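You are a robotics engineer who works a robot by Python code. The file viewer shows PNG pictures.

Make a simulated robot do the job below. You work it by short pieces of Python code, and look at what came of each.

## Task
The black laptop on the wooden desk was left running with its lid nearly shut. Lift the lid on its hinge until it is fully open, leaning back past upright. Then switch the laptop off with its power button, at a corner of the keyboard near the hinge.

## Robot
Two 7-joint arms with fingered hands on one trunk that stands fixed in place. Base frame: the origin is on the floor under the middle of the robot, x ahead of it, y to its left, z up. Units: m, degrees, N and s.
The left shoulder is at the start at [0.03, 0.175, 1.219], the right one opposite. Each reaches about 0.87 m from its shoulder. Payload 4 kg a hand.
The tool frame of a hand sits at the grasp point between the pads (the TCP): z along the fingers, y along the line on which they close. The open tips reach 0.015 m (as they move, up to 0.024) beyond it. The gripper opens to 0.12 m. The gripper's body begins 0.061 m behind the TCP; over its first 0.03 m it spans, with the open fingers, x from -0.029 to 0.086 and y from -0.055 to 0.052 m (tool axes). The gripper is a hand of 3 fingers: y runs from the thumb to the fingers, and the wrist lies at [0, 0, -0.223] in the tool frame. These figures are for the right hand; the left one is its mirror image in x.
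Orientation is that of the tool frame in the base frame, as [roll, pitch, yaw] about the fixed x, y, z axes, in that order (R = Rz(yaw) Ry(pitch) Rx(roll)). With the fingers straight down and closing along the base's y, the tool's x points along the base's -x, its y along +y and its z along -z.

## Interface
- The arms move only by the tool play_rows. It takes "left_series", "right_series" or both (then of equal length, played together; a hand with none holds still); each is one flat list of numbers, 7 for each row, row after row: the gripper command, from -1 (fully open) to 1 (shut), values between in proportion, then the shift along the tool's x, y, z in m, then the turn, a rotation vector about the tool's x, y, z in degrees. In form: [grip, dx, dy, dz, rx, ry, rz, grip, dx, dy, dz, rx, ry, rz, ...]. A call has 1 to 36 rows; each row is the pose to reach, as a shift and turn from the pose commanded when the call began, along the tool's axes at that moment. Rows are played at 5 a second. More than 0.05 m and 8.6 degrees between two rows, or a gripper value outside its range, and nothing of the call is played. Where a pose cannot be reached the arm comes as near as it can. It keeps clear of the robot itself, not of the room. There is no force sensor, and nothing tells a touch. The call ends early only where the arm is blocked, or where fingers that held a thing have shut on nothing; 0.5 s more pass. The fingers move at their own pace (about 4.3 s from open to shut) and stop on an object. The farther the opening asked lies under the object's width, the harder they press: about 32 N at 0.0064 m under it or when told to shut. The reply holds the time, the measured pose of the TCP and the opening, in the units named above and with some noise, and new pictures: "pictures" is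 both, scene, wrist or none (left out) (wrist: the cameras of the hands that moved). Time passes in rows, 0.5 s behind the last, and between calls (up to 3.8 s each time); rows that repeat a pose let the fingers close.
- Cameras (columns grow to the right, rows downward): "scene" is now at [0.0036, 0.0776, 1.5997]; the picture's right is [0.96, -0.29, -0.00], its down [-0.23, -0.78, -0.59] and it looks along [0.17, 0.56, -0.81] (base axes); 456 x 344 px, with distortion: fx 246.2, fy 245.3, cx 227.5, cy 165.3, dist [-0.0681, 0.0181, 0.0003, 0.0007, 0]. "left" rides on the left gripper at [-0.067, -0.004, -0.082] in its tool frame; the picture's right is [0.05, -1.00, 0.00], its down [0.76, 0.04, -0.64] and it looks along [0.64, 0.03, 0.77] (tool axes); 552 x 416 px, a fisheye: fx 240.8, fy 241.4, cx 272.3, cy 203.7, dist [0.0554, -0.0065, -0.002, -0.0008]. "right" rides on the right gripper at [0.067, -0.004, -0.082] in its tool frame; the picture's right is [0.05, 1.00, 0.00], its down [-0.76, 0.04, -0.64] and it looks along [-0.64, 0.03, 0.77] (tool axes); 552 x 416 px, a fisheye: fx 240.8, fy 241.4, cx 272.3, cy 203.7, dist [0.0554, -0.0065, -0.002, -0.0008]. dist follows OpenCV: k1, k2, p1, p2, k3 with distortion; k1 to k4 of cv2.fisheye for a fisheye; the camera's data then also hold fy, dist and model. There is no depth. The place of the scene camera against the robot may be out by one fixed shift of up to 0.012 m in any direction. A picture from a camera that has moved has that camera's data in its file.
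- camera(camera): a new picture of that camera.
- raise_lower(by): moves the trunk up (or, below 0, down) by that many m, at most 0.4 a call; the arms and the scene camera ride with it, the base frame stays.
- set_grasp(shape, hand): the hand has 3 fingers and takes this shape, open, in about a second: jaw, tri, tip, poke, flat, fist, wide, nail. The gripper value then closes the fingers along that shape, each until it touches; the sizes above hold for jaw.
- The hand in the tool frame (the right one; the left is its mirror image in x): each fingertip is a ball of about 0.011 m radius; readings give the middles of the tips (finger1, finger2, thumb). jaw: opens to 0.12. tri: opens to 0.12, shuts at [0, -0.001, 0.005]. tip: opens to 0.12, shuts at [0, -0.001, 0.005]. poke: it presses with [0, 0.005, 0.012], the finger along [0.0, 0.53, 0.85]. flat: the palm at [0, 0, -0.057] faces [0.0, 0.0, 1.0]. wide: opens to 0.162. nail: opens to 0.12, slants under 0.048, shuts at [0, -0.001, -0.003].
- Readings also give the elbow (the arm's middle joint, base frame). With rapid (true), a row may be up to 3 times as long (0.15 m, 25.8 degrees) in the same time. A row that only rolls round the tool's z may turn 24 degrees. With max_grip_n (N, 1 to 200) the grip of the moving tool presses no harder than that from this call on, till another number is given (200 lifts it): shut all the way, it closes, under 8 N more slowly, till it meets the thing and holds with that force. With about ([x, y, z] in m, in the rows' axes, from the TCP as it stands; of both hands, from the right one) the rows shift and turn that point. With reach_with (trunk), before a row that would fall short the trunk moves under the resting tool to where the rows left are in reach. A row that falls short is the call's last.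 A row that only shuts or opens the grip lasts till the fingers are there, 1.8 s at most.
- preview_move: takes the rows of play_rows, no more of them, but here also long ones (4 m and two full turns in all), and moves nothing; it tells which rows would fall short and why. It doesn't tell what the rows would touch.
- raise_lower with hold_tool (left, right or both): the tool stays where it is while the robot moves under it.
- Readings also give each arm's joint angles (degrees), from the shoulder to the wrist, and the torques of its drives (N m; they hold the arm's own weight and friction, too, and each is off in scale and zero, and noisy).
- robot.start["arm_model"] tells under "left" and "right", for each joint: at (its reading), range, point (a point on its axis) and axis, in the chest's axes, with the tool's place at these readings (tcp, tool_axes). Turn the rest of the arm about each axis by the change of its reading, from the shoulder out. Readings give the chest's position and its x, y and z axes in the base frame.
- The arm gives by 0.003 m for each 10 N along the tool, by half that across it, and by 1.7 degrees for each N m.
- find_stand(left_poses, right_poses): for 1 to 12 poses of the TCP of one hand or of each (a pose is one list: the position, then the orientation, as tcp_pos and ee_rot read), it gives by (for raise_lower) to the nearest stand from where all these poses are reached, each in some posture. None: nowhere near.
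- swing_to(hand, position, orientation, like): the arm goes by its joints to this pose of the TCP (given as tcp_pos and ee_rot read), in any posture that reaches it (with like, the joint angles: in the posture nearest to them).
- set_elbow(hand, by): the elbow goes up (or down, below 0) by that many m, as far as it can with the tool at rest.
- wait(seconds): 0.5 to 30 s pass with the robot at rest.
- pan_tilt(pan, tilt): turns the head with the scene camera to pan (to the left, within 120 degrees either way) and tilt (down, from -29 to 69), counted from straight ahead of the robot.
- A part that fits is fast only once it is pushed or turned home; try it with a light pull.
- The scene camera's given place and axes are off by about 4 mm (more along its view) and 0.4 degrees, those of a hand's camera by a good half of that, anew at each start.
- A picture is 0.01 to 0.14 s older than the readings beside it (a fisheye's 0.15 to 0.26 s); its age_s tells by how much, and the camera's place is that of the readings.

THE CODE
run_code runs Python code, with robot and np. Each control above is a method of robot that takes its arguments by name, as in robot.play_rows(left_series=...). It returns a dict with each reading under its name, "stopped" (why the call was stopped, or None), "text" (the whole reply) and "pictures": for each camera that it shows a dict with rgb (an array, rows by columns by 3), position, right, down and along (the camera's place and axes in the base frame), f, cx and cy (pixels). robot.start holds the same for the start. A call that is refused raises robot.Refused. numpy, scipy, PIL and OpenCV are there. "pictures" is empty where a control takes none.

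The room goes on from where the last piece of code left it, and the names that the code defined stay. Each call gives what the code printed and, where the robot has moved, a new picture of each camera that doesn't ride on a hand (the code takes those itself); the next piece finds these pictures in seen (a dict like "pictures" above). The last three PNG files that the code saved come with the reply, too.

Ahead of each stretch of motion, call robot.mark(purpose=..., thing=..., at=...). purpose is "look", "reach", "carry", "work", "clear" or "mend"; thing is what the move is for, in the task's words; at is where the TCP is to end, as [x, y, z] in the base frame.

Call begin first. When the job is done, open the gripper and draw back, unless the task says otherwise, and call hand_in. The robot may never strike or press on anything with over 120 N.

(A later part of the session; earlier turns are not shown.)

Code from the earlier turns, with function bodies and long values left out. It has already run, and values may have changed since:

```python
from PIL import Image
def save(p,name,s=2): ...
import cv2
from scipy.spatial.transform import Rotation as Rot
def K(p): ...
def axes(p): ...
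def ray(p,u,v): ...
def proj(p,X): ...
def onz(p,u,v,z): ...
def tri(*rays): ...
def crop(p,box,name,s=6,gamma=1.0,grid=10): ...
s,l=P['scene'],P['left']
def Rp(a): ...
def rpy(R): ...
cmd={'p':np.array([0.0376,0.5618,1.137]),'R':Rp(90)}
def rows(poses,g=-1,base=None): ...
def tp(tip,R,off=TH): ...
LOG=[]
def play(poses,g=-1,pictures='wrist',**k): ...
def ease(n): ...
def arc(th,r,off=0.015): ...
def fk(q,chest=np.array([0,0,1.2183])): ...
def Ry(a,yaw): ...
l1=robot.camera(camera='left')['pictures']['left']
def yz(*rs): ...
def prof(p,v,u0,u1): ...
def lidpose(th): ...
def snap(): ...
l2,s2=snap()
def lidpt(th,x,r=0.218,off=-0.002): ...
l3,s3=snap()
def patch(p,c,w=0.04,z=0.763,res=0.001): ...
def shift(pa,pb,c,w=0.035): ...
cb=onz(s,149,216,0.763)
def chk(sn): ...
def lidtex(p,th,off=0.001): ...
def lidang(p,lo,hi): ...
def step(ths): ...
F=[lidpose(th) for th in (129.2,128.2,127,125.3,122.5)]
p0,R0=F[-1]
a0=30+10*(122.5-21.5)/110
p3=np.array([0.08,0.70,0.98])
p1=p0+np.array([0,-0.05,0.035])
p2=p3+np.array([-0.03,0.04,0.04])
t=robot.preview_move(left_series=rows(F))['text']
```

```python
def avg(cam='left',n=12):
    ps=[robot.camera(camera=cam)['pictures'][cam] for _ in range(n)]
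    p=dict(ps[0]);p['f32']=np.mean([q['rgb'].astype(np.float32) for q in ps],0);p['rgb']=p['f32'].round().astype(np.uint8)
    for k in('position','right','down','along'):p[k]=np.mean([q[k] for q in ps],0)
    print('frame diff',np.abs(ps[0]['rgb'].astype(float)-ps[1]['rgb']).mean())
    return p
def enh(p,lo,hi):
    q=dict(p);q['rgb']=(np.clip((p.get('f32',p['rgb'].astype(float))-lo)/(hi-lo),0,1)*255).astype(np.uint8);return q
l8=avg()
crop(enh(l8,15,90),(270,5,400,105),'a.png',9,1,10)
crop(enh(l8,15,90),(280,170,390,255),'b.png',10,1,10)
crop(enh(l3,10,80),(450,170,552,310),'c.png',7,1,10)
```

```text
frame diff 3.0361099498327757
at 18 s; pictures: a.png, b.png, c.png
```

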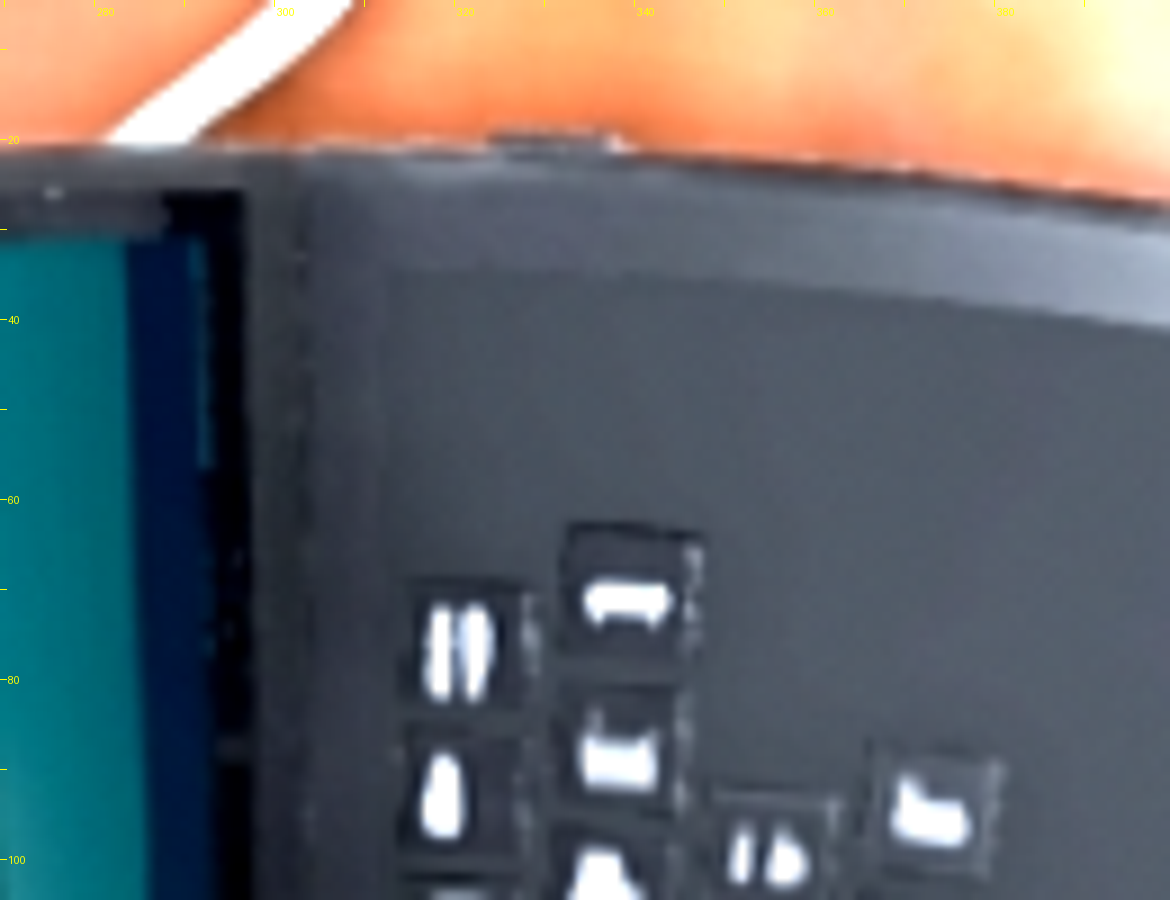

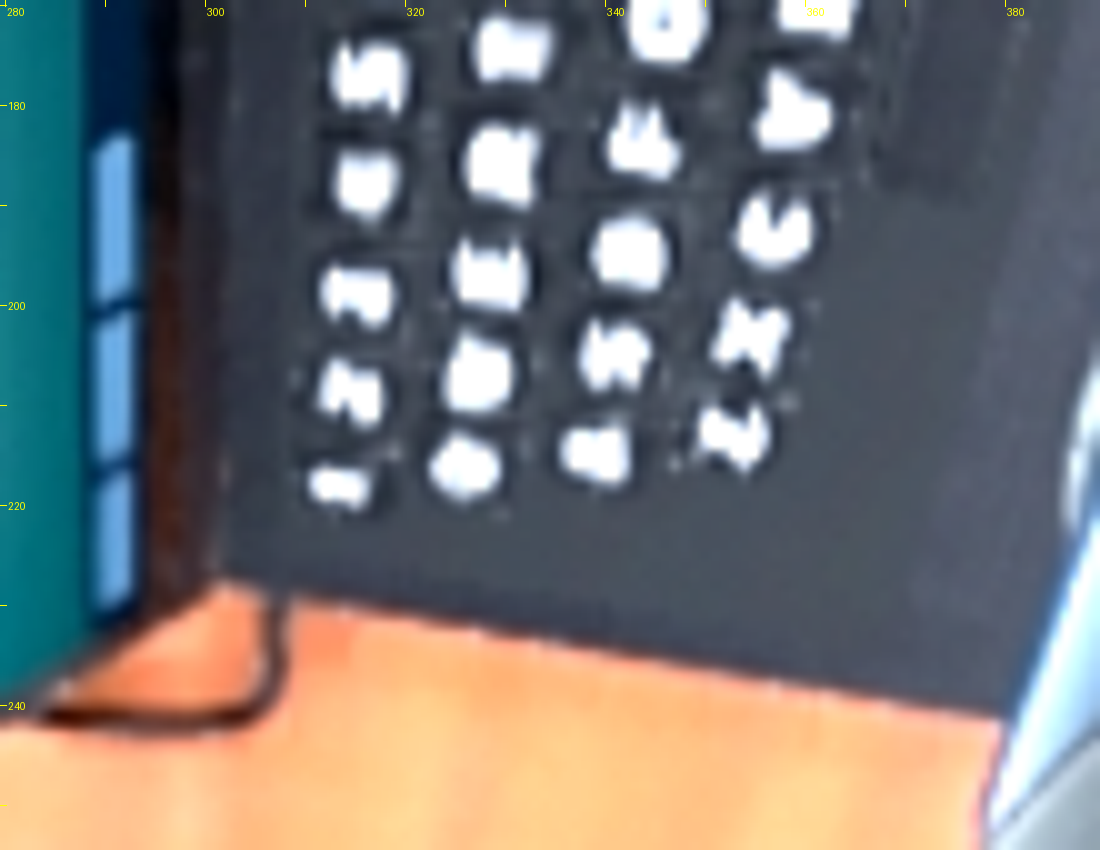

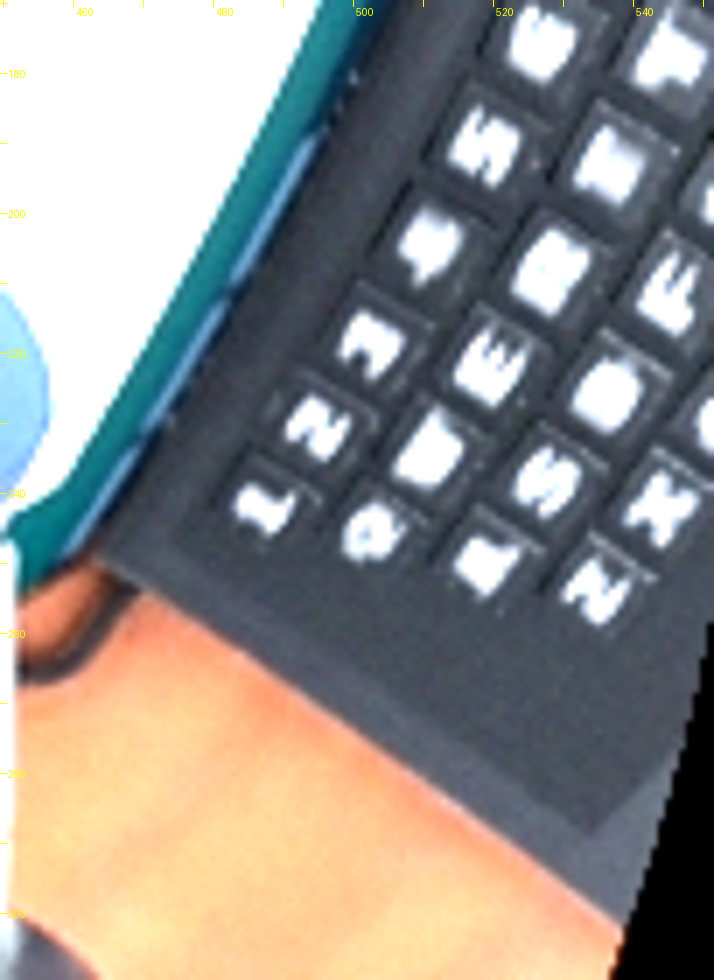

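```python
def top(p,x0,x1,y0,y1,z,res):
    X,Y=np.meshgrid(np.arange(x0,x1,res),np.arange(y1,y0,-res));uv=proj(p,np.stack([X.ravel(),Y.ravel(),np.full(X.size,z)],1)).reshape(*X.shape,2).astype(np.float32)
    return cv2.remap(p['rgb'],uv[...,0],uv[...,1],cv2.INTER_CUBIC)
Image.fromarray(top(enh(l8,15,110),-0.18,0.19,0.49,0.76,0.764,0.0003)).save('a.png')
crop(enh(l8,28,55),(290,10,370,70),'b.png',14,1,10)
for uv in [(324,20),(338,20),(331,19),(331,21.7),(303,21.5),(492,50)]: print(uv,onz(l8,*uv,0.758),onz(l8,*uv,0.764))
print(l8['position'])
print('key1',tri(ray(l8,313.5,218),ray(l3,487,242)))
print('base fr',tri(ray(l8,491.5,50),ray(l,299.5,1.5)))
print('lid tl/tr',[ (th,proj(l8,[lidpt(th,-0.16),lidpt(th,0.158)]).round(1).tolist()) for th in (126,128,130,132)])
```

```text
(324, 20) [0.1615 0.7068 0.758 ] [0.1613 0.7061 0.764 ]
(338, 20) [0.162  0.6914 0.758 ] [0.1617 0.691  0.764 ]
(331, 19) [0.1628 0.6991 0.758 ] [0.1626 0.6985 0.764 ]
(331, 21.7) [0.1598 0.6991 0.758 ] [0.1596 0.6985 0.764 ]
(303, 21.5) [0.1597 0.7304 0.758 ] [0.1595 0.7292 0.764 ]
(492, 50) [0.1596 0.5125 0.758 ] [0.1594 0.5157 0.764 ]
[0.1494 0.6713 1.0555]
key1 (array([-0.1386,  0.7098,  0.752 ]), [0.0003692275437936109, 0.00036922754379375663])
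base fr (array([0.1583, 0.51  , 0.7513]), [0.0013918846726666144, 0.0013918846726665827])
lid tl/tr [(126, [[187.6, 295.6], [80.7, 59.4]]), (128, [[185.8, 291.9], [81.7, 59.4]]), (130, [[184.2, 288.1], [83.0, 59.3]]), (132, [[182.9, 284.4], [84.5, 59.1]])]
at 18 s; pictures: a.png, b.png
```

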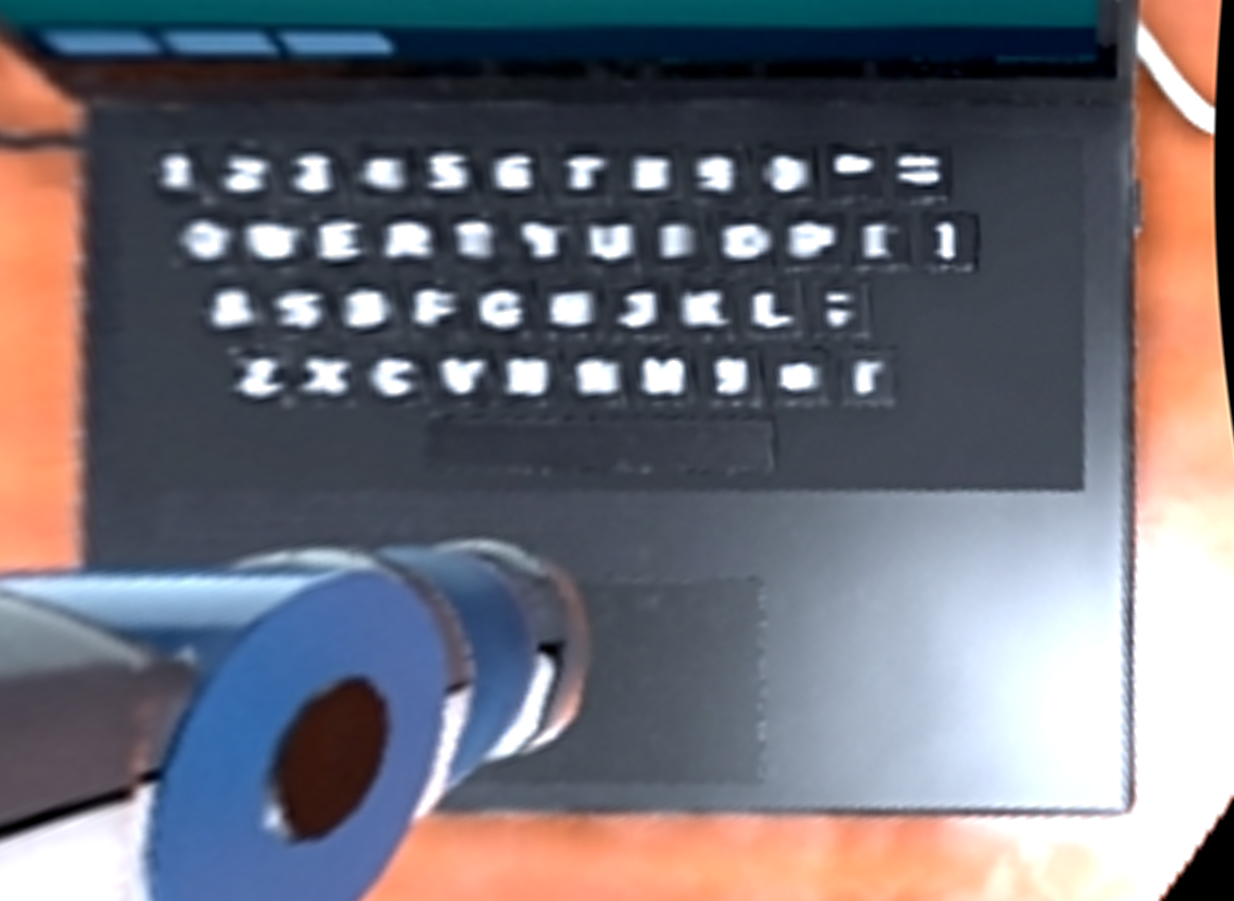

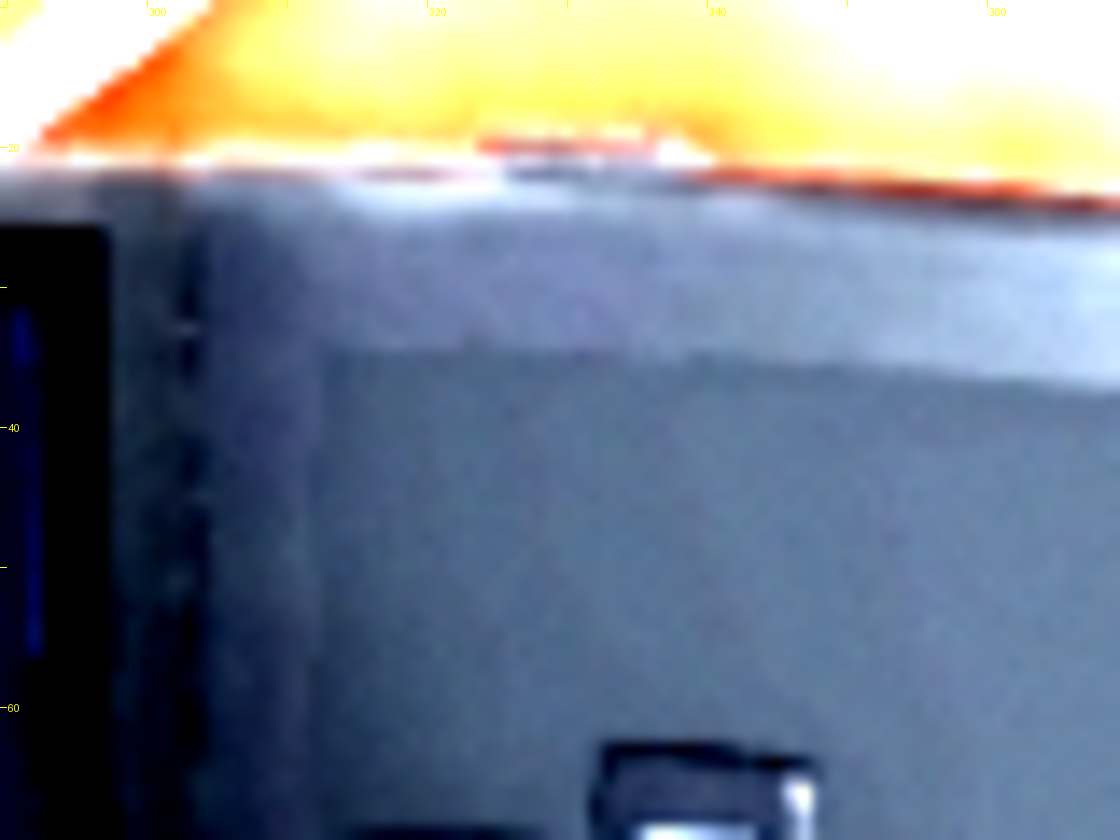

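```python
robot.mark(purpose='reach',thing='power button',at=[0.21,0.69,0.80])
r=robot.set_grasp(shape='poke',hand='left');print(r['text'])
l9=robot.camera(camera='left')['pictures']['left'];crop(l9,(0,0,552,416),'a.png',2,0.7,20)
```

```text
t: 19.7
left_tcp_pos: [0.0809, 0.6991, 0.9793]
left_ee_rot: [162.0, 0.1, -180.0]
left_width: 0.0001
left_shape: poke
left_fingertips: [[-0.0146, 0.0271, -0.0151], [0.0148, 0.026, -0.015], [0.0005, 0.0035, -0.001]]
left_joint angles: [73.0, 25.6, -13.5, 101.8, 6.3, 15.5, 1.3]
left_joint torques: [0.59, -16.07, -0.04, -3.86, -0.01, -0.43, -0.02]
left_elbow: [0.0719, 0.4313, 1.4283]
right_tcp_pos: [0.4444, 0.0612, 1.1431]
right_ee_rot: [179.9, 0.0, 179.9]
right_width: 0.1199
right_shape: jaw
right_fingertips: [[0.0147, 0.0701, 0.0047], [-0.0154, 0.07, 0.0052], [0.0004, -0.0713, 0.0034]]
right_joint angles: [-31.0, 39.8, 3.5, 91.5, -21.4, 62.1, -43.8]
right_joint torques: [-4.53, -17.4, 0.84, -4.98, -0.05, 0.19, -0.19]
right_elbow: [0.2328, -0.1373, 1.4779]
trunk travel left (down, up): [-0.28, 0.26]
chest position: [0.0001, -0.0002, 1.2183]
chest axes: [[1.0, 0.0, -0.0003], [0.0, 1.0, -0.0001], [0.0003, 0.0001, 1.0]]
head pan, tilt: [73.3, 54.1]
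at 20 s; pictures: scene, a.png
```

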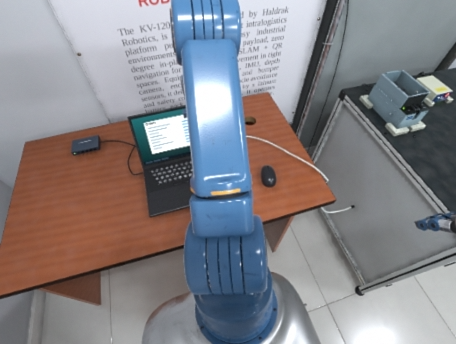

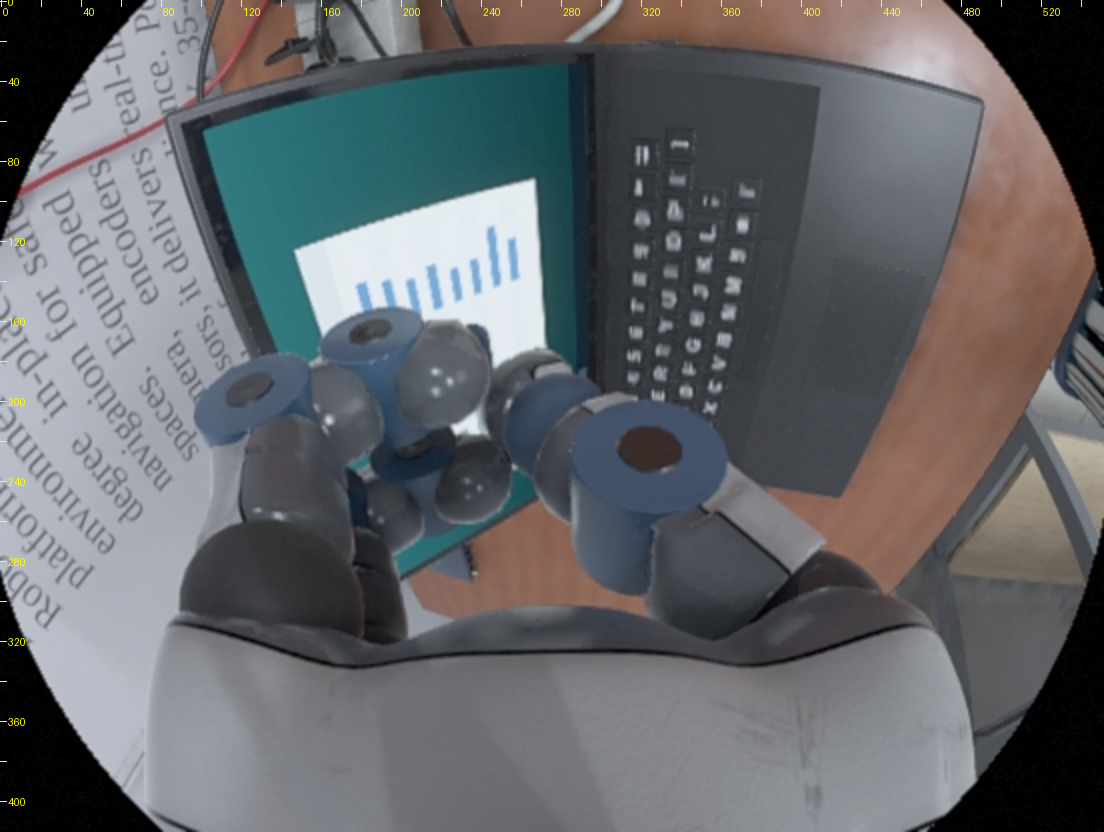

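```python
from scipy.spatial.transform import Slerp
Rb=Ry(55,55); btn=np.array([0.162,0.699,0.755])
hov=btn-0.062*Rb[:,2]+0.006*Rb[:,1]
def path(p1,R1,n,bulge=np.zeros(3),base=None):
    b=base or cmd; S=Slerp([0,1],Rot.from_matrix([b['R'],R1]))
    return [(b['p']+(p1-b['p'])*x+np.array(bulge)*4*x*(1-x),S(x).as_matrix()) for x in ease(n)]
G=path(hov,Rb,13,[0.015,-0.005,0.015])
t=robot.preview_move(left_series=rows(G+[(np.array([0.185,0.699,0.76]),Rb),(np.array([0.168,0.699,0.757]),Rb)]))['text'];print(hov,t)
if t.startswith('every'):
    robot.mark(purpose='reach',thing='power button',at=[float(x) for x in hov])
    r=play(G); l10=avg()
    crop(l10,(0,0,552,416),'a.png',2,0.7,20); crop(l10,(210,80,350,200),'b.png',8,0.6,10)
```

```text
[0.1871 0.6814 0.8092] every row is in reach
left fingertips at the last pose, as now bent (base frame): [[0.167, 0.719, 0.783], [0.15, 0.694, 0.784], [0.167, 0.7, 0.759]]
{'stopped': None, 't': 22.8, 'left_tcp_pos': [0.1873, 0.6811, 0.8086], 'left_ee_rot': [145.0, 0.1, -125.1], 'left_width': 0.0001, 'left_shape': 'poke', 'left_fingertips': [[-0.0154, 0.028, -0.0173], [0.0157, 0.0284, -0.0173], [0.0003, -0.0012, 0.0019]], 'left_joint angles': [29.1, 82.8, -67.5, 74.0, 33.6, 32.9, 79.7], 'left_joint torques': [-2.68, -16.56, -5.11, -0.4, -0.44, -0.23, -0.04], 'left_elbow': [0.302, 0.3616, 1.1807], "left joints allow a turn about the tool's z of": [310.0, -110.0], 'chest position': [0.0003, -0.0003, 1.2185]}
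frame diff 1.4019605281493868
at 23 s; pictures: scene, a.png, b.png
```

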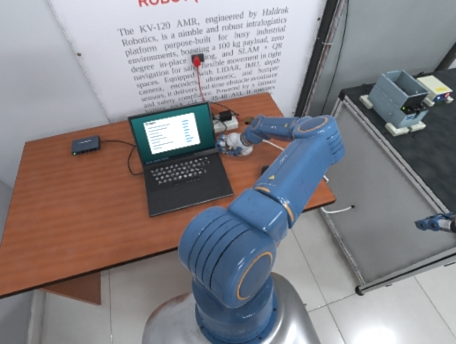

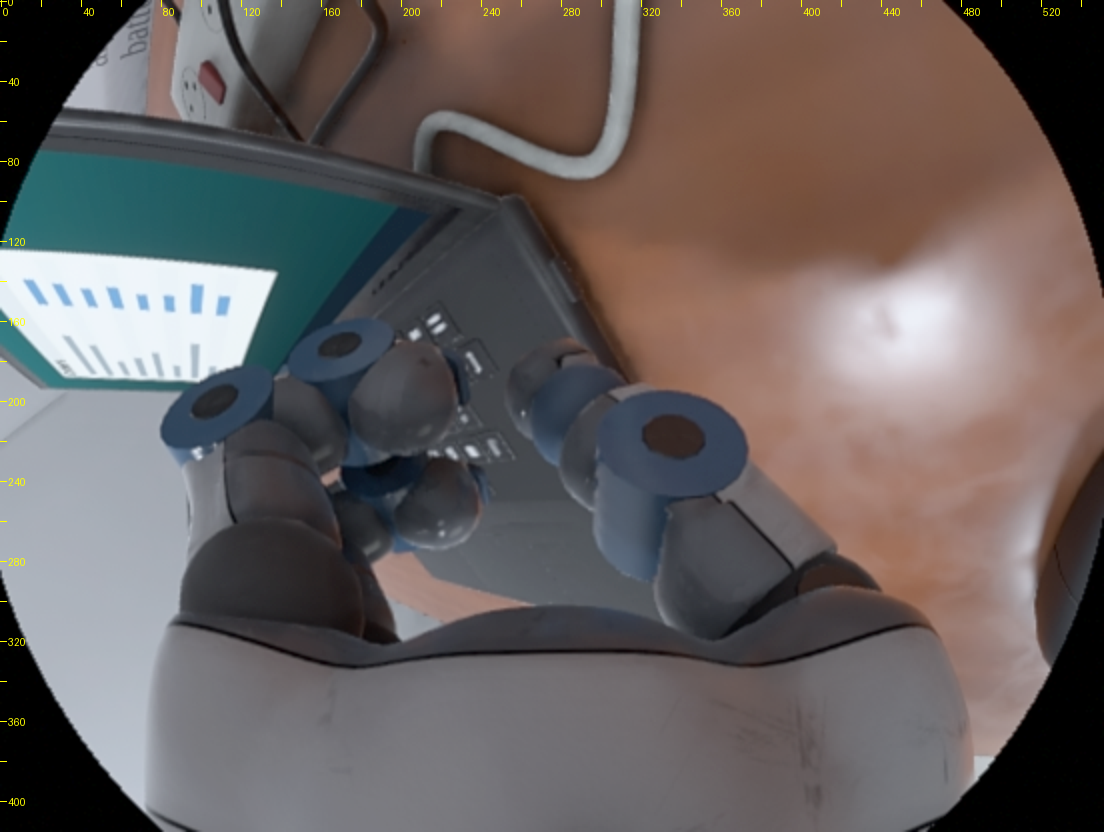

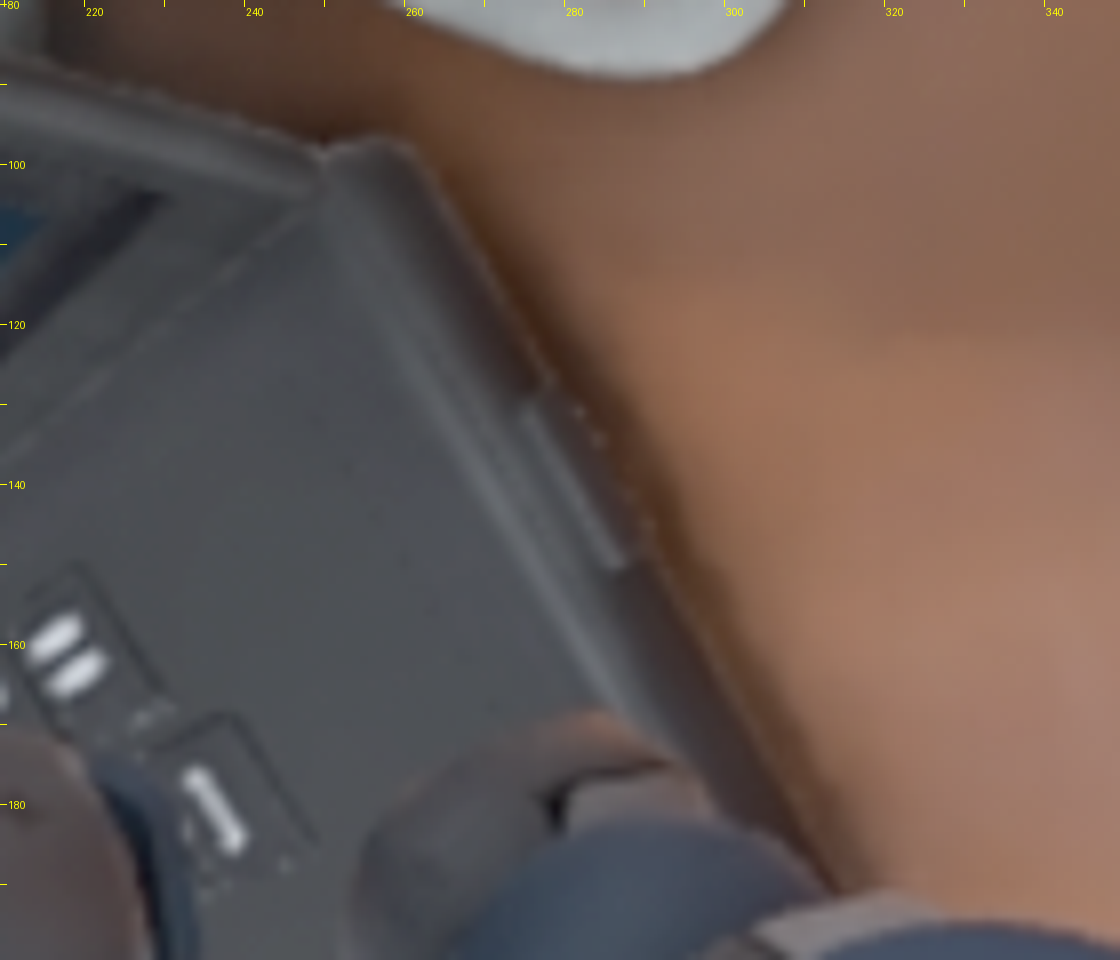

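```python
crop(enh(l10,5,70),(240,90,310,165),'a.png',14,1,5)
s10=avg('scene',8);crop(s10,(115,90,285,225),'b.png',7,0.6,10)
print(l10['position'])
print('key =',tri(ray(l10,217.7,161.3),ray(l8,320.5,77)))
print('key ]',tri(ray(l10,236.3,180.7),ray(l8,339.3,71)))
print('btn rear top',tri(ray(l10,276.5,129.5),ray(l8,324,19.5)))
print('btn front top',tri(ray(l10,288,149.5),ray(l8,338.5,19.8)))
def onx(p,u,v,x):
    o,d=ray(p,u,v); return o+d*(x-o[0])/d[0]
for n,uv,x in [('btn top edge',(281.3,140),0.1615),('btn low edge',(287.5,139.5),0.162),('base top edge',(269,140),0.1585),('base low',(300,168),0.159),('base low rear',(260,97),0.159)]:
    print(n,onx(l10,*uv,x))
# window corners of the screen -> lid angle
a,_=tri(ray(l10,138.5,135.3),ray(l8,267,89));b,_=tri(ray(l10,119.5,189),ray(l8,276,222.5));print(a,_,b)
print('thumb proj',proj(l10,cmd['p']+cmd['R']@[0.0003,-0.0012,0.0019]))
print('cable',onz(l10,290,82,0.748),onz(l10,310,30,0.748),onz(l8,296,10,0.748))
```

```text
frame diff 0.8229485414116687
[0.2676 0.708  0.8738]
key = (array([0.0948, 0.7099, 0.7598]), [0.00012777077284929344, 0.00012777077284908836])
key ] (array([0.1036, 0.6881, 0.7605]), [0.00015200044352438842, 0.00015200044352401424])
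btn rear top (array([0.1623, 0.7072, 0.7527]), [0.00023069217566555516, 0.00023069217566543742])
btn front top (array([0.1624, 0.6915, 0.7529]), [0.00029566346867733554, 0.0002956634686773008])
btn top edge [0.1615 0.6994 0.7529]
btn low edge [0.162  0.6974 0.7477]
base top edge [0.1585 0.7037 0.7598]
base low [0.159  0.6758 0.7479]
base low rear [0.159  0.7318 0.7459]
[0.088  0.7614 0.8043] [0.00027217859708719916, 0.00027217859708696633] [-0.1177  0.7625  0.7984]
thumb proj [[273.3101 200.5129]]
cable [0.1869 0.7276 0.748 ] [0.2153 0.7449 0.748 ] [0.1741 0.7402 0.748 ]
at 23 s; pictures: a.png, b.png
```

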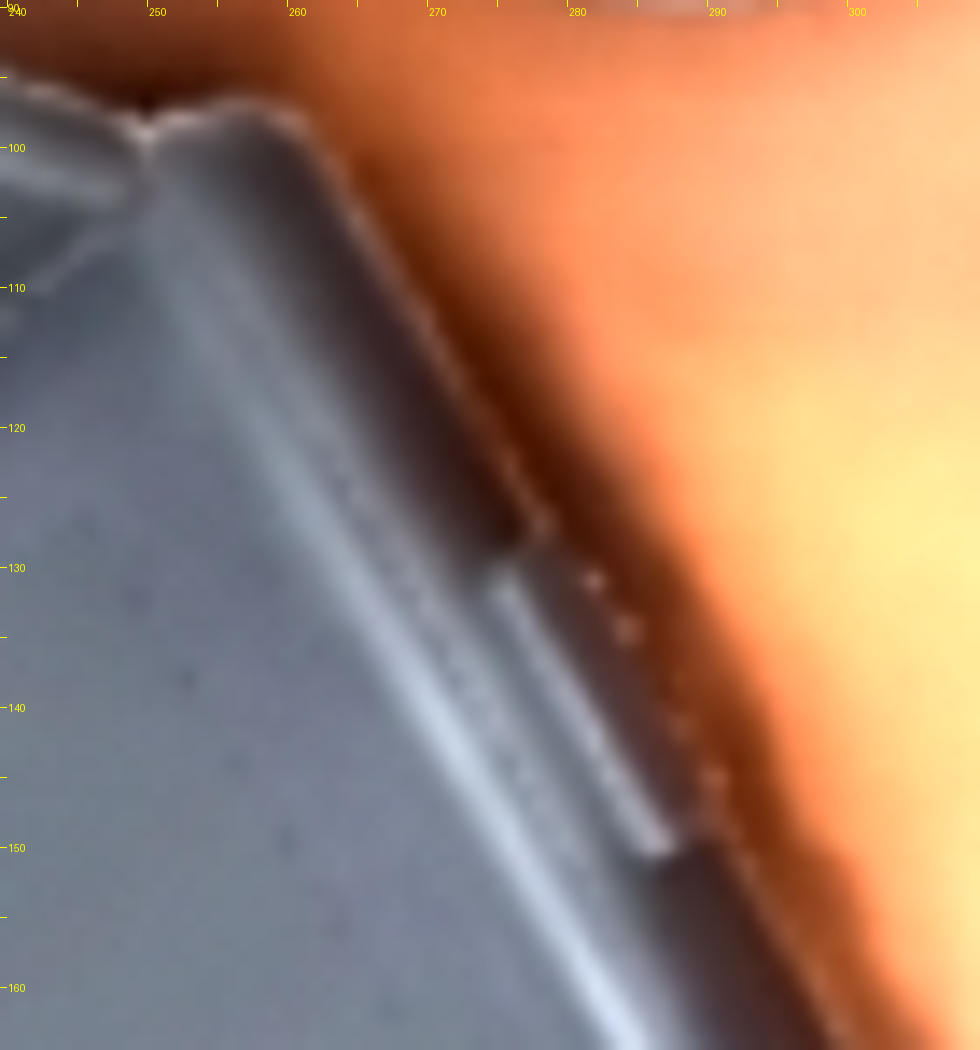

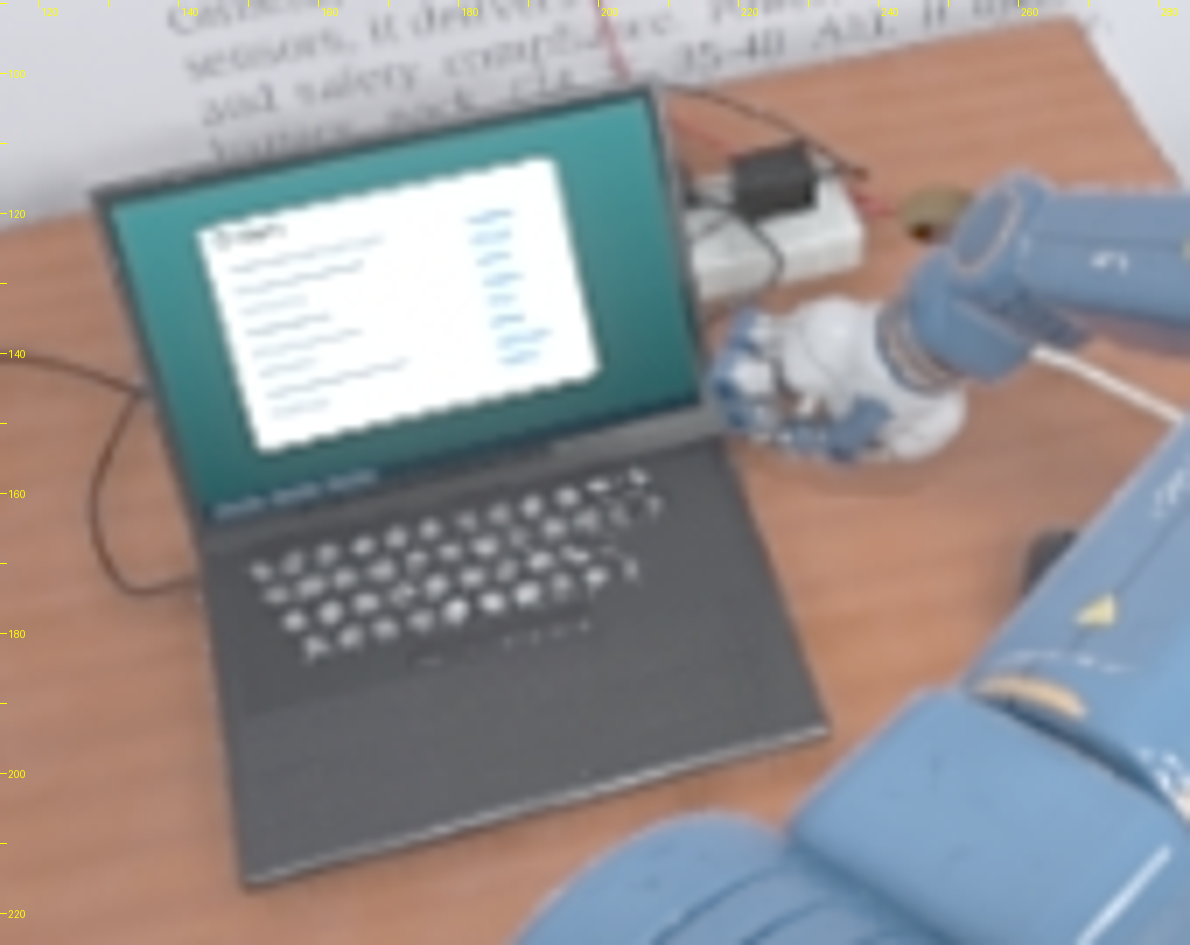

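```python
from scipy.optimize import least_squares
tracks={
'key=':[(l10,217.7,161.3),(l8,320.5,77)],
'key]':[(l10,236.3,180.7),(l8,339.3,71)],
'br':[(l10,276.5,129.5),(l8,324,19.5)],
'bf':[(l10,288,149.5),(l8,338.5,19.8)],
'win':[(l10,138.5,135.3),(l8,267,89)],
'logo':[(l1,293,114),(l,234,99.5)],
'spot':[(l1,327,174),(l,286.5,106)],
'switch':[(l1,222,39.5),(l,112,81.5),(l2,299,32.3),(l10,105.5,40.5)],
'key1':[(l8,313.5,218),(l3,487,242)],
'key/':[(l8,373,95),(l2,467,42),(l10,246.5,223.5)],
'keyL':[(l8,354,116.5),(l2,442.5,65)],
'basefl':[(l,301,162.3),(l2,487,287.5),(l8,419.5,248)],
}
def adj(p,x):
    q=dict(p);Ax=axes(p);q['position']=p['position']+Ax@x[:3];A2=Ax@Rot.from_rotvec(x[3:6]).as_matrix()
    q['right'],q['down'],q['along']=A2.T;return q
names=list(tracks);X0=np.concatenate([tri(*[ray(*o) for o in tracks[n]])[0] for n in names])
def res(x):
    out=[x[:3]/0.0025,x[3:6]/np.radians(0.25)]
    for i,n in enumerate(names):
        for p,u,v in tracks[n]: out.append((proj(adj(p,x),x[6+3*i:9+3*i])[0]-[u,v])/0.7)
    return np.concatenate(out)
sol=least_squares(res,np.r_[np.zeros(6),X0]);cov=np.linalg.inv(sol.jac.T@sol.jac);sd=np.sqrt(np.diag(cov))
print(sol.x[:3],np.degrees(sol.x[3:6]),sd[:3],sol.cost)
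for i,n in enumerate(names):print(n,sol.x[6+3*i:9+3*i],sd[6+3*i:9+3*i])
def ball(img,p,c,rad,s,col):
    d=c-p['position'];L=np.linalg.norm(d);d/=L;a=np.cross(d,[0,0,1]);a/=np.linalg.norm(a);b=np.cross(d,a);an=np.arcsin(rad/L)
    for t in np.linspace(0,2*np.pi,60):
        uv=proj(p,p['position']+np.cos(an)*d+np.sin(an)*(np.cos(t)*a+np.sin(t)*b))[0];cv2.circle(img,tuple(int(round((k+.5)*s)) for k in uv),1,col,-1)
img=cv2.resize(((l10['rgb']/255.)**0.6*255).astype(np.uint8),None,fx=5,fy=5,interpolation=cv2.INTER_CUBIC)
r=LOG[-1];pm=np.array(r['left_tcp_pos']);Rm=Rot.from_euler('xyz',r['left_ee_rot'],degrees=True).as_matrix()
for f in r['left_fingertips']:
    ball(img,l10,pm+Rm@f,0.011,5,(255,255,0));ball(img,adj(l10,sol.x),pm+Rm@f,0.011,5,(0,255,0))
Image.fromarray(img[700:1450,750:1800]).save('a.png')
```

```text
[-0.0003  0.0035 -0.005 ] [-0.1479  0.3227 -0.0453] [0.0014 0.0012 0.0009] 11.910276009235963
key= [0.094  0.7075 0.7617] [0.0014 0.0012 0.0017]
key] [0.1031 0.6854 0.7625] [0.0014 0.0014 0.0017]
br [0.1626 0.7049 0.7538] [0.0011 0.0013 0.002 ]
bf [0.1627 0.6891 0.7541] [0.0011 0.0014 0.0019]
win [0.0872 0.7599 0.8072] [0.0013 0.001  0.0013]
logo [-0.0064  0.6298  0.8092] [0.0012 0.0019 0.0016]
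spot [-0.0125  0.5414  0.8442] [0.0013 0.0016 0.0014]
switch [0.0616 0.8776 0.7795] [0.0011 0.0012 0.0015]
key1 [-0.1301  0.7048  0.7669] [0.0038 0.0015 0.0051]
key/ [0.077  0.6431 0.7615] [0.0011 0.0015 0.0013]
keyL [0.0474 0.6637 0.7629] [0.0013 0.0016 0.0025]
basefl [-0.1689  0.507   0.758 ] [0.0035 0.0018 0.004 ]
at 23 s; pictures: a.png
```

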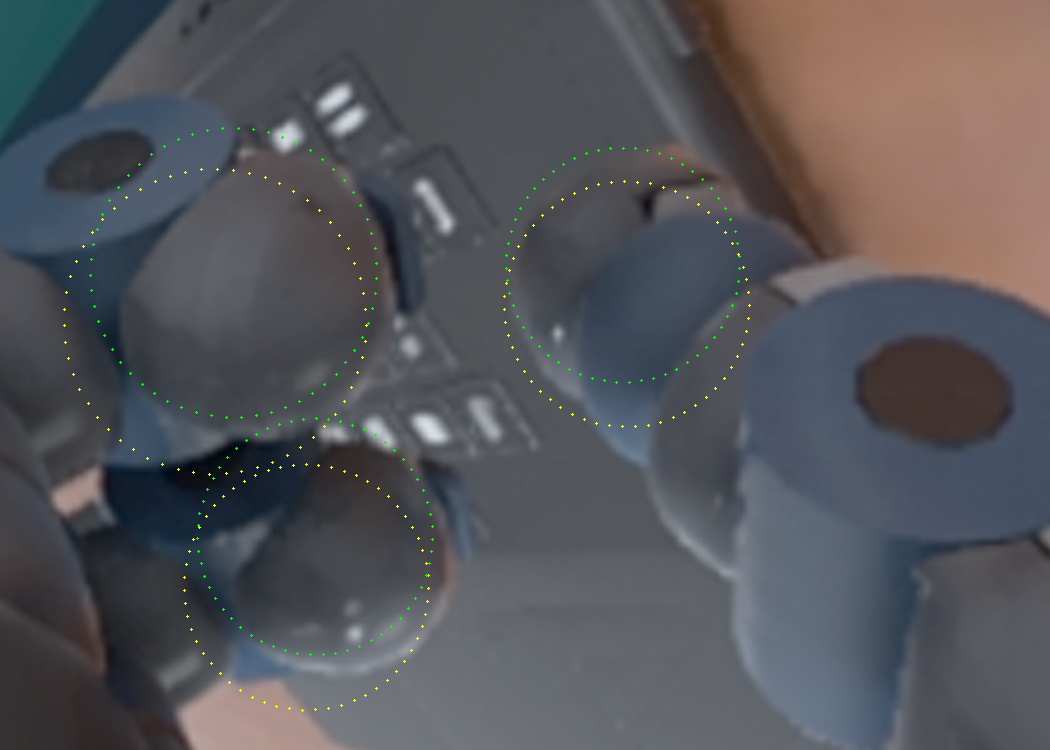

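```python
PK=np.array([0.0002,-0.001,0.002])
b0=cmd['p']+Rb@PK;b3=np.array([0.179,0.6975,0.7558]);b1=b0+[0,0.006,-0.025];b2=b3+[0.009,0,0.003]
J=[tp((1-x)**3*b0+3*(1-x)**2*x*b1+3*(1-x)*x*x*b2+x**3*b3,Rb,PK) for x in (0.1,0.27,0.46,0.65,0.82,0.94,1)]
robot.mark(purpose='reach',thing='power button',at=[float(x) for x in J[-1][0]])
r=play(J);print('err',np.array(r['left_tcp_pos'])-cmd['p'])
l11=avg(n=6);s11=avg('scene',6)
crop(l11,(150,80,420,300),'a.png',4,0.6,10);crop(s11,(180,110,270,200),'b.png',10,0.6,10);chk(s11)
```

```text
{'stopped': None, 't': 24.7, 'left_tcp_pos': [0.1788, 0.6968, 0.7592], 'left_ee_rot': [145.0, 0.1, -125.2], 'left_width': 0.0001, 'left_shape': 'poke', 'left_fingertips': [[-0.0154, 0.028, -0.0173], [0.0157, 0.0284, -0.0173], [0.0, -0.0004, 0.001]], 'left_joint angles': [35.8, 89.3, -67.4, 62.6, 33.7, 34.5, 83.5], 'left_joint torques': [-2.57, -16.92, -4.89, -0.42, -0.43, -0.12, -0.01], 'left_elbow': [0.28, 0.3791, 1.1318], "left joints allow a turn about the tool's z of": [310.0, -100.0], 'chest position': [0.0003, -0.0002, 1.2185]}
err [-0.0006 -0.0007  0.0012]
frame diff 3.297232093088071
frame diff 0.8239579083367333
Traceback (most recent call last):
  File "code25", line 8, in <module>
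    crop(l11,(150,80,420,300),'a.png',4,0.6,10);crop(s11,(180,110,270,200),'b.png',10,0.6,10);chk(s11)
                                                                                              ~~~^^^^^
  File "code13", line 12, in chk
    a,b,c=shift(s,sn,cb),shift(s,sn,cm,0.06),shift(s,sn,ch,0.08); print('base mm',a,'mouse',b,'hub',c); return a-(b+c)/2
                         ~~~~~^^^^^^^^^^^^^^
  File "code13", line 9, in shift
    cc,W=cv2.findTransformECC(a,b,W,cv2.MOTION_TRANSLATION,(3,100,1e-5),None,5); return W[:,2].round(1)
         ~~~~~~~~~~~~~~~~~~~~^^^^^^^^^^^^^^^^^^^^^^^^^^^^^^^^^^^^^^^^^^^^^^^^^^
cv2.error: OpenCV(4.12.0) /io/opencv/modules/video/src/ecc.cpp:589: error: (-7:Iterations do not converge) The algorithm stopped before its convergence. The correlation is going to be minimized. Images may be uncorrelated or non-overlapped in function 'findTransformECC'
at 25 s; pictures: scene, a.png, b.png
```

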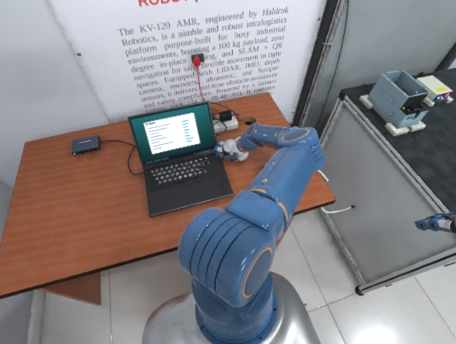

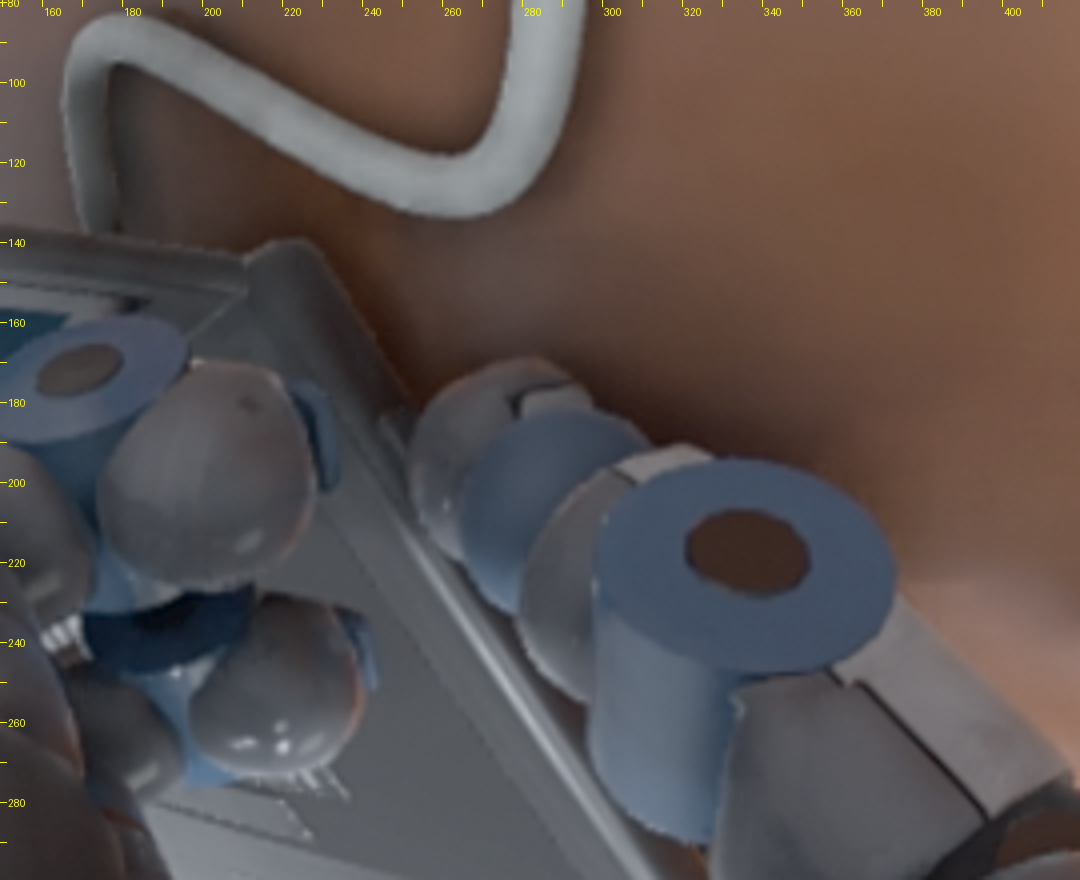

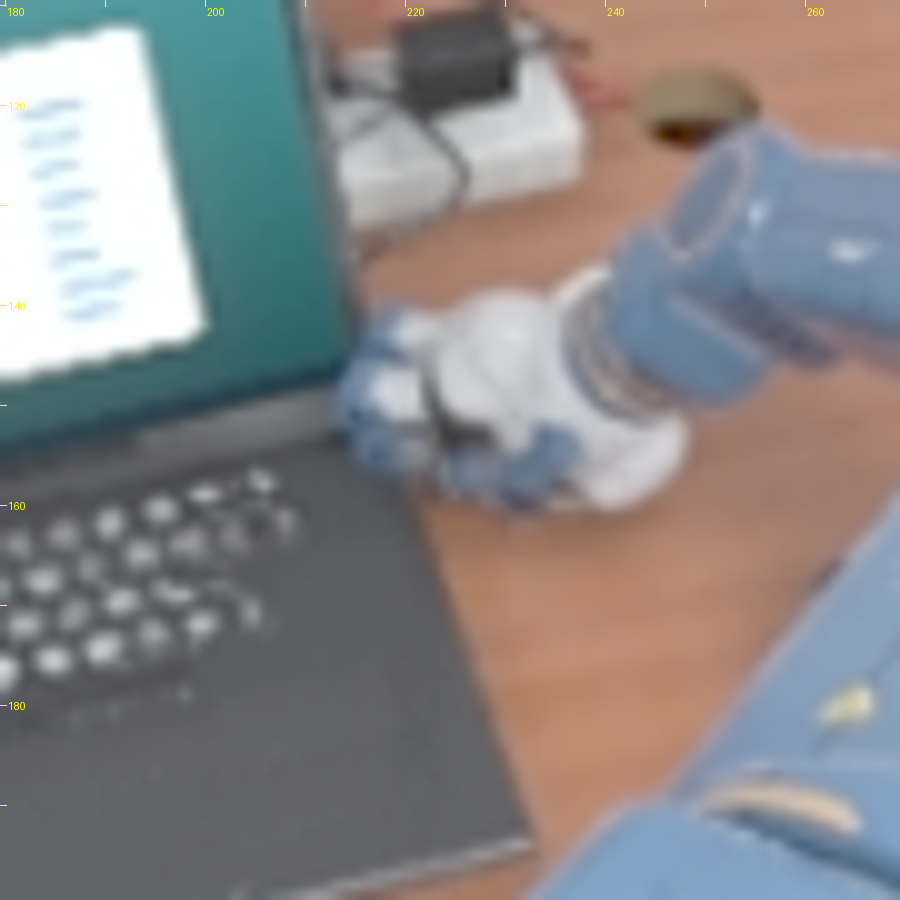

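```python
print(tri(ray(adj(l11,sol.x),246,183),ray(adj(l10,sol.x),275.5,130),ray(adj(l8,sol.x),324,19.5)))
Kp=[tp([x,0.698,z],Rb,PK) for x,z in ((0.1765,0.7552),(0.174,0.755),(0.172,0.755),(0.1703,0.755))]
robot.mark(purpose='work',thing='power button',at=[float(x) for x in Kp[-1][0]])
r=play(Kp);print('err',np.array(r['left_tcp_pos'])-cmd['p'])
l12,s12=snap()
crop(l12,(0,0,552,416),'a.png',2,0.6,20);crop(l12,(150,80,420,300),'b.png',4,0.6,10)
print(shift(s10,s12,cb),shift(s10,s12,onz(s10,233,194,0.763)))
```

```text
(array([0.1625, 0.7051, 0.7552]), [0.0003255049901412844, 0.00038464307938494507, 6.403922209635105e-05])
{'stopped': None, 't': 26.0, 'left_tcp_pos': [0.1717, 0.6984, 0.7581], 'left_ee_rot': [145.0, 0.1, -125.2], 'left_width': 0.0001, 'left_shape': 'poke', 'left_fingertips': [[-0.0154, 0.028, -0.0173], [0.0157, 0.0284, -0.0173], [-0.0009, -0.0012, 0.0013]], 'left_joint angles': [36.3, 89.0, -66.9, 63.3, 33.8, 33.6, 82.7], 'left_joint torques': [-0.5, -15.32, -4.51, 0.16, -0.43, -0.11, -0.04], 'left_elbow': [0.2769, 0.3843, 1.1361], "left joints allow a turn about the tool's z of": [310.0, -100.0], 'chest position': [0.0004, -0.0004, 1.2185]}
err [0.001  0.0004 0.0009]
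[-0.  0.] [-1.2  2.4]
at 26 s; pictures: scene, a.png, b.png
```

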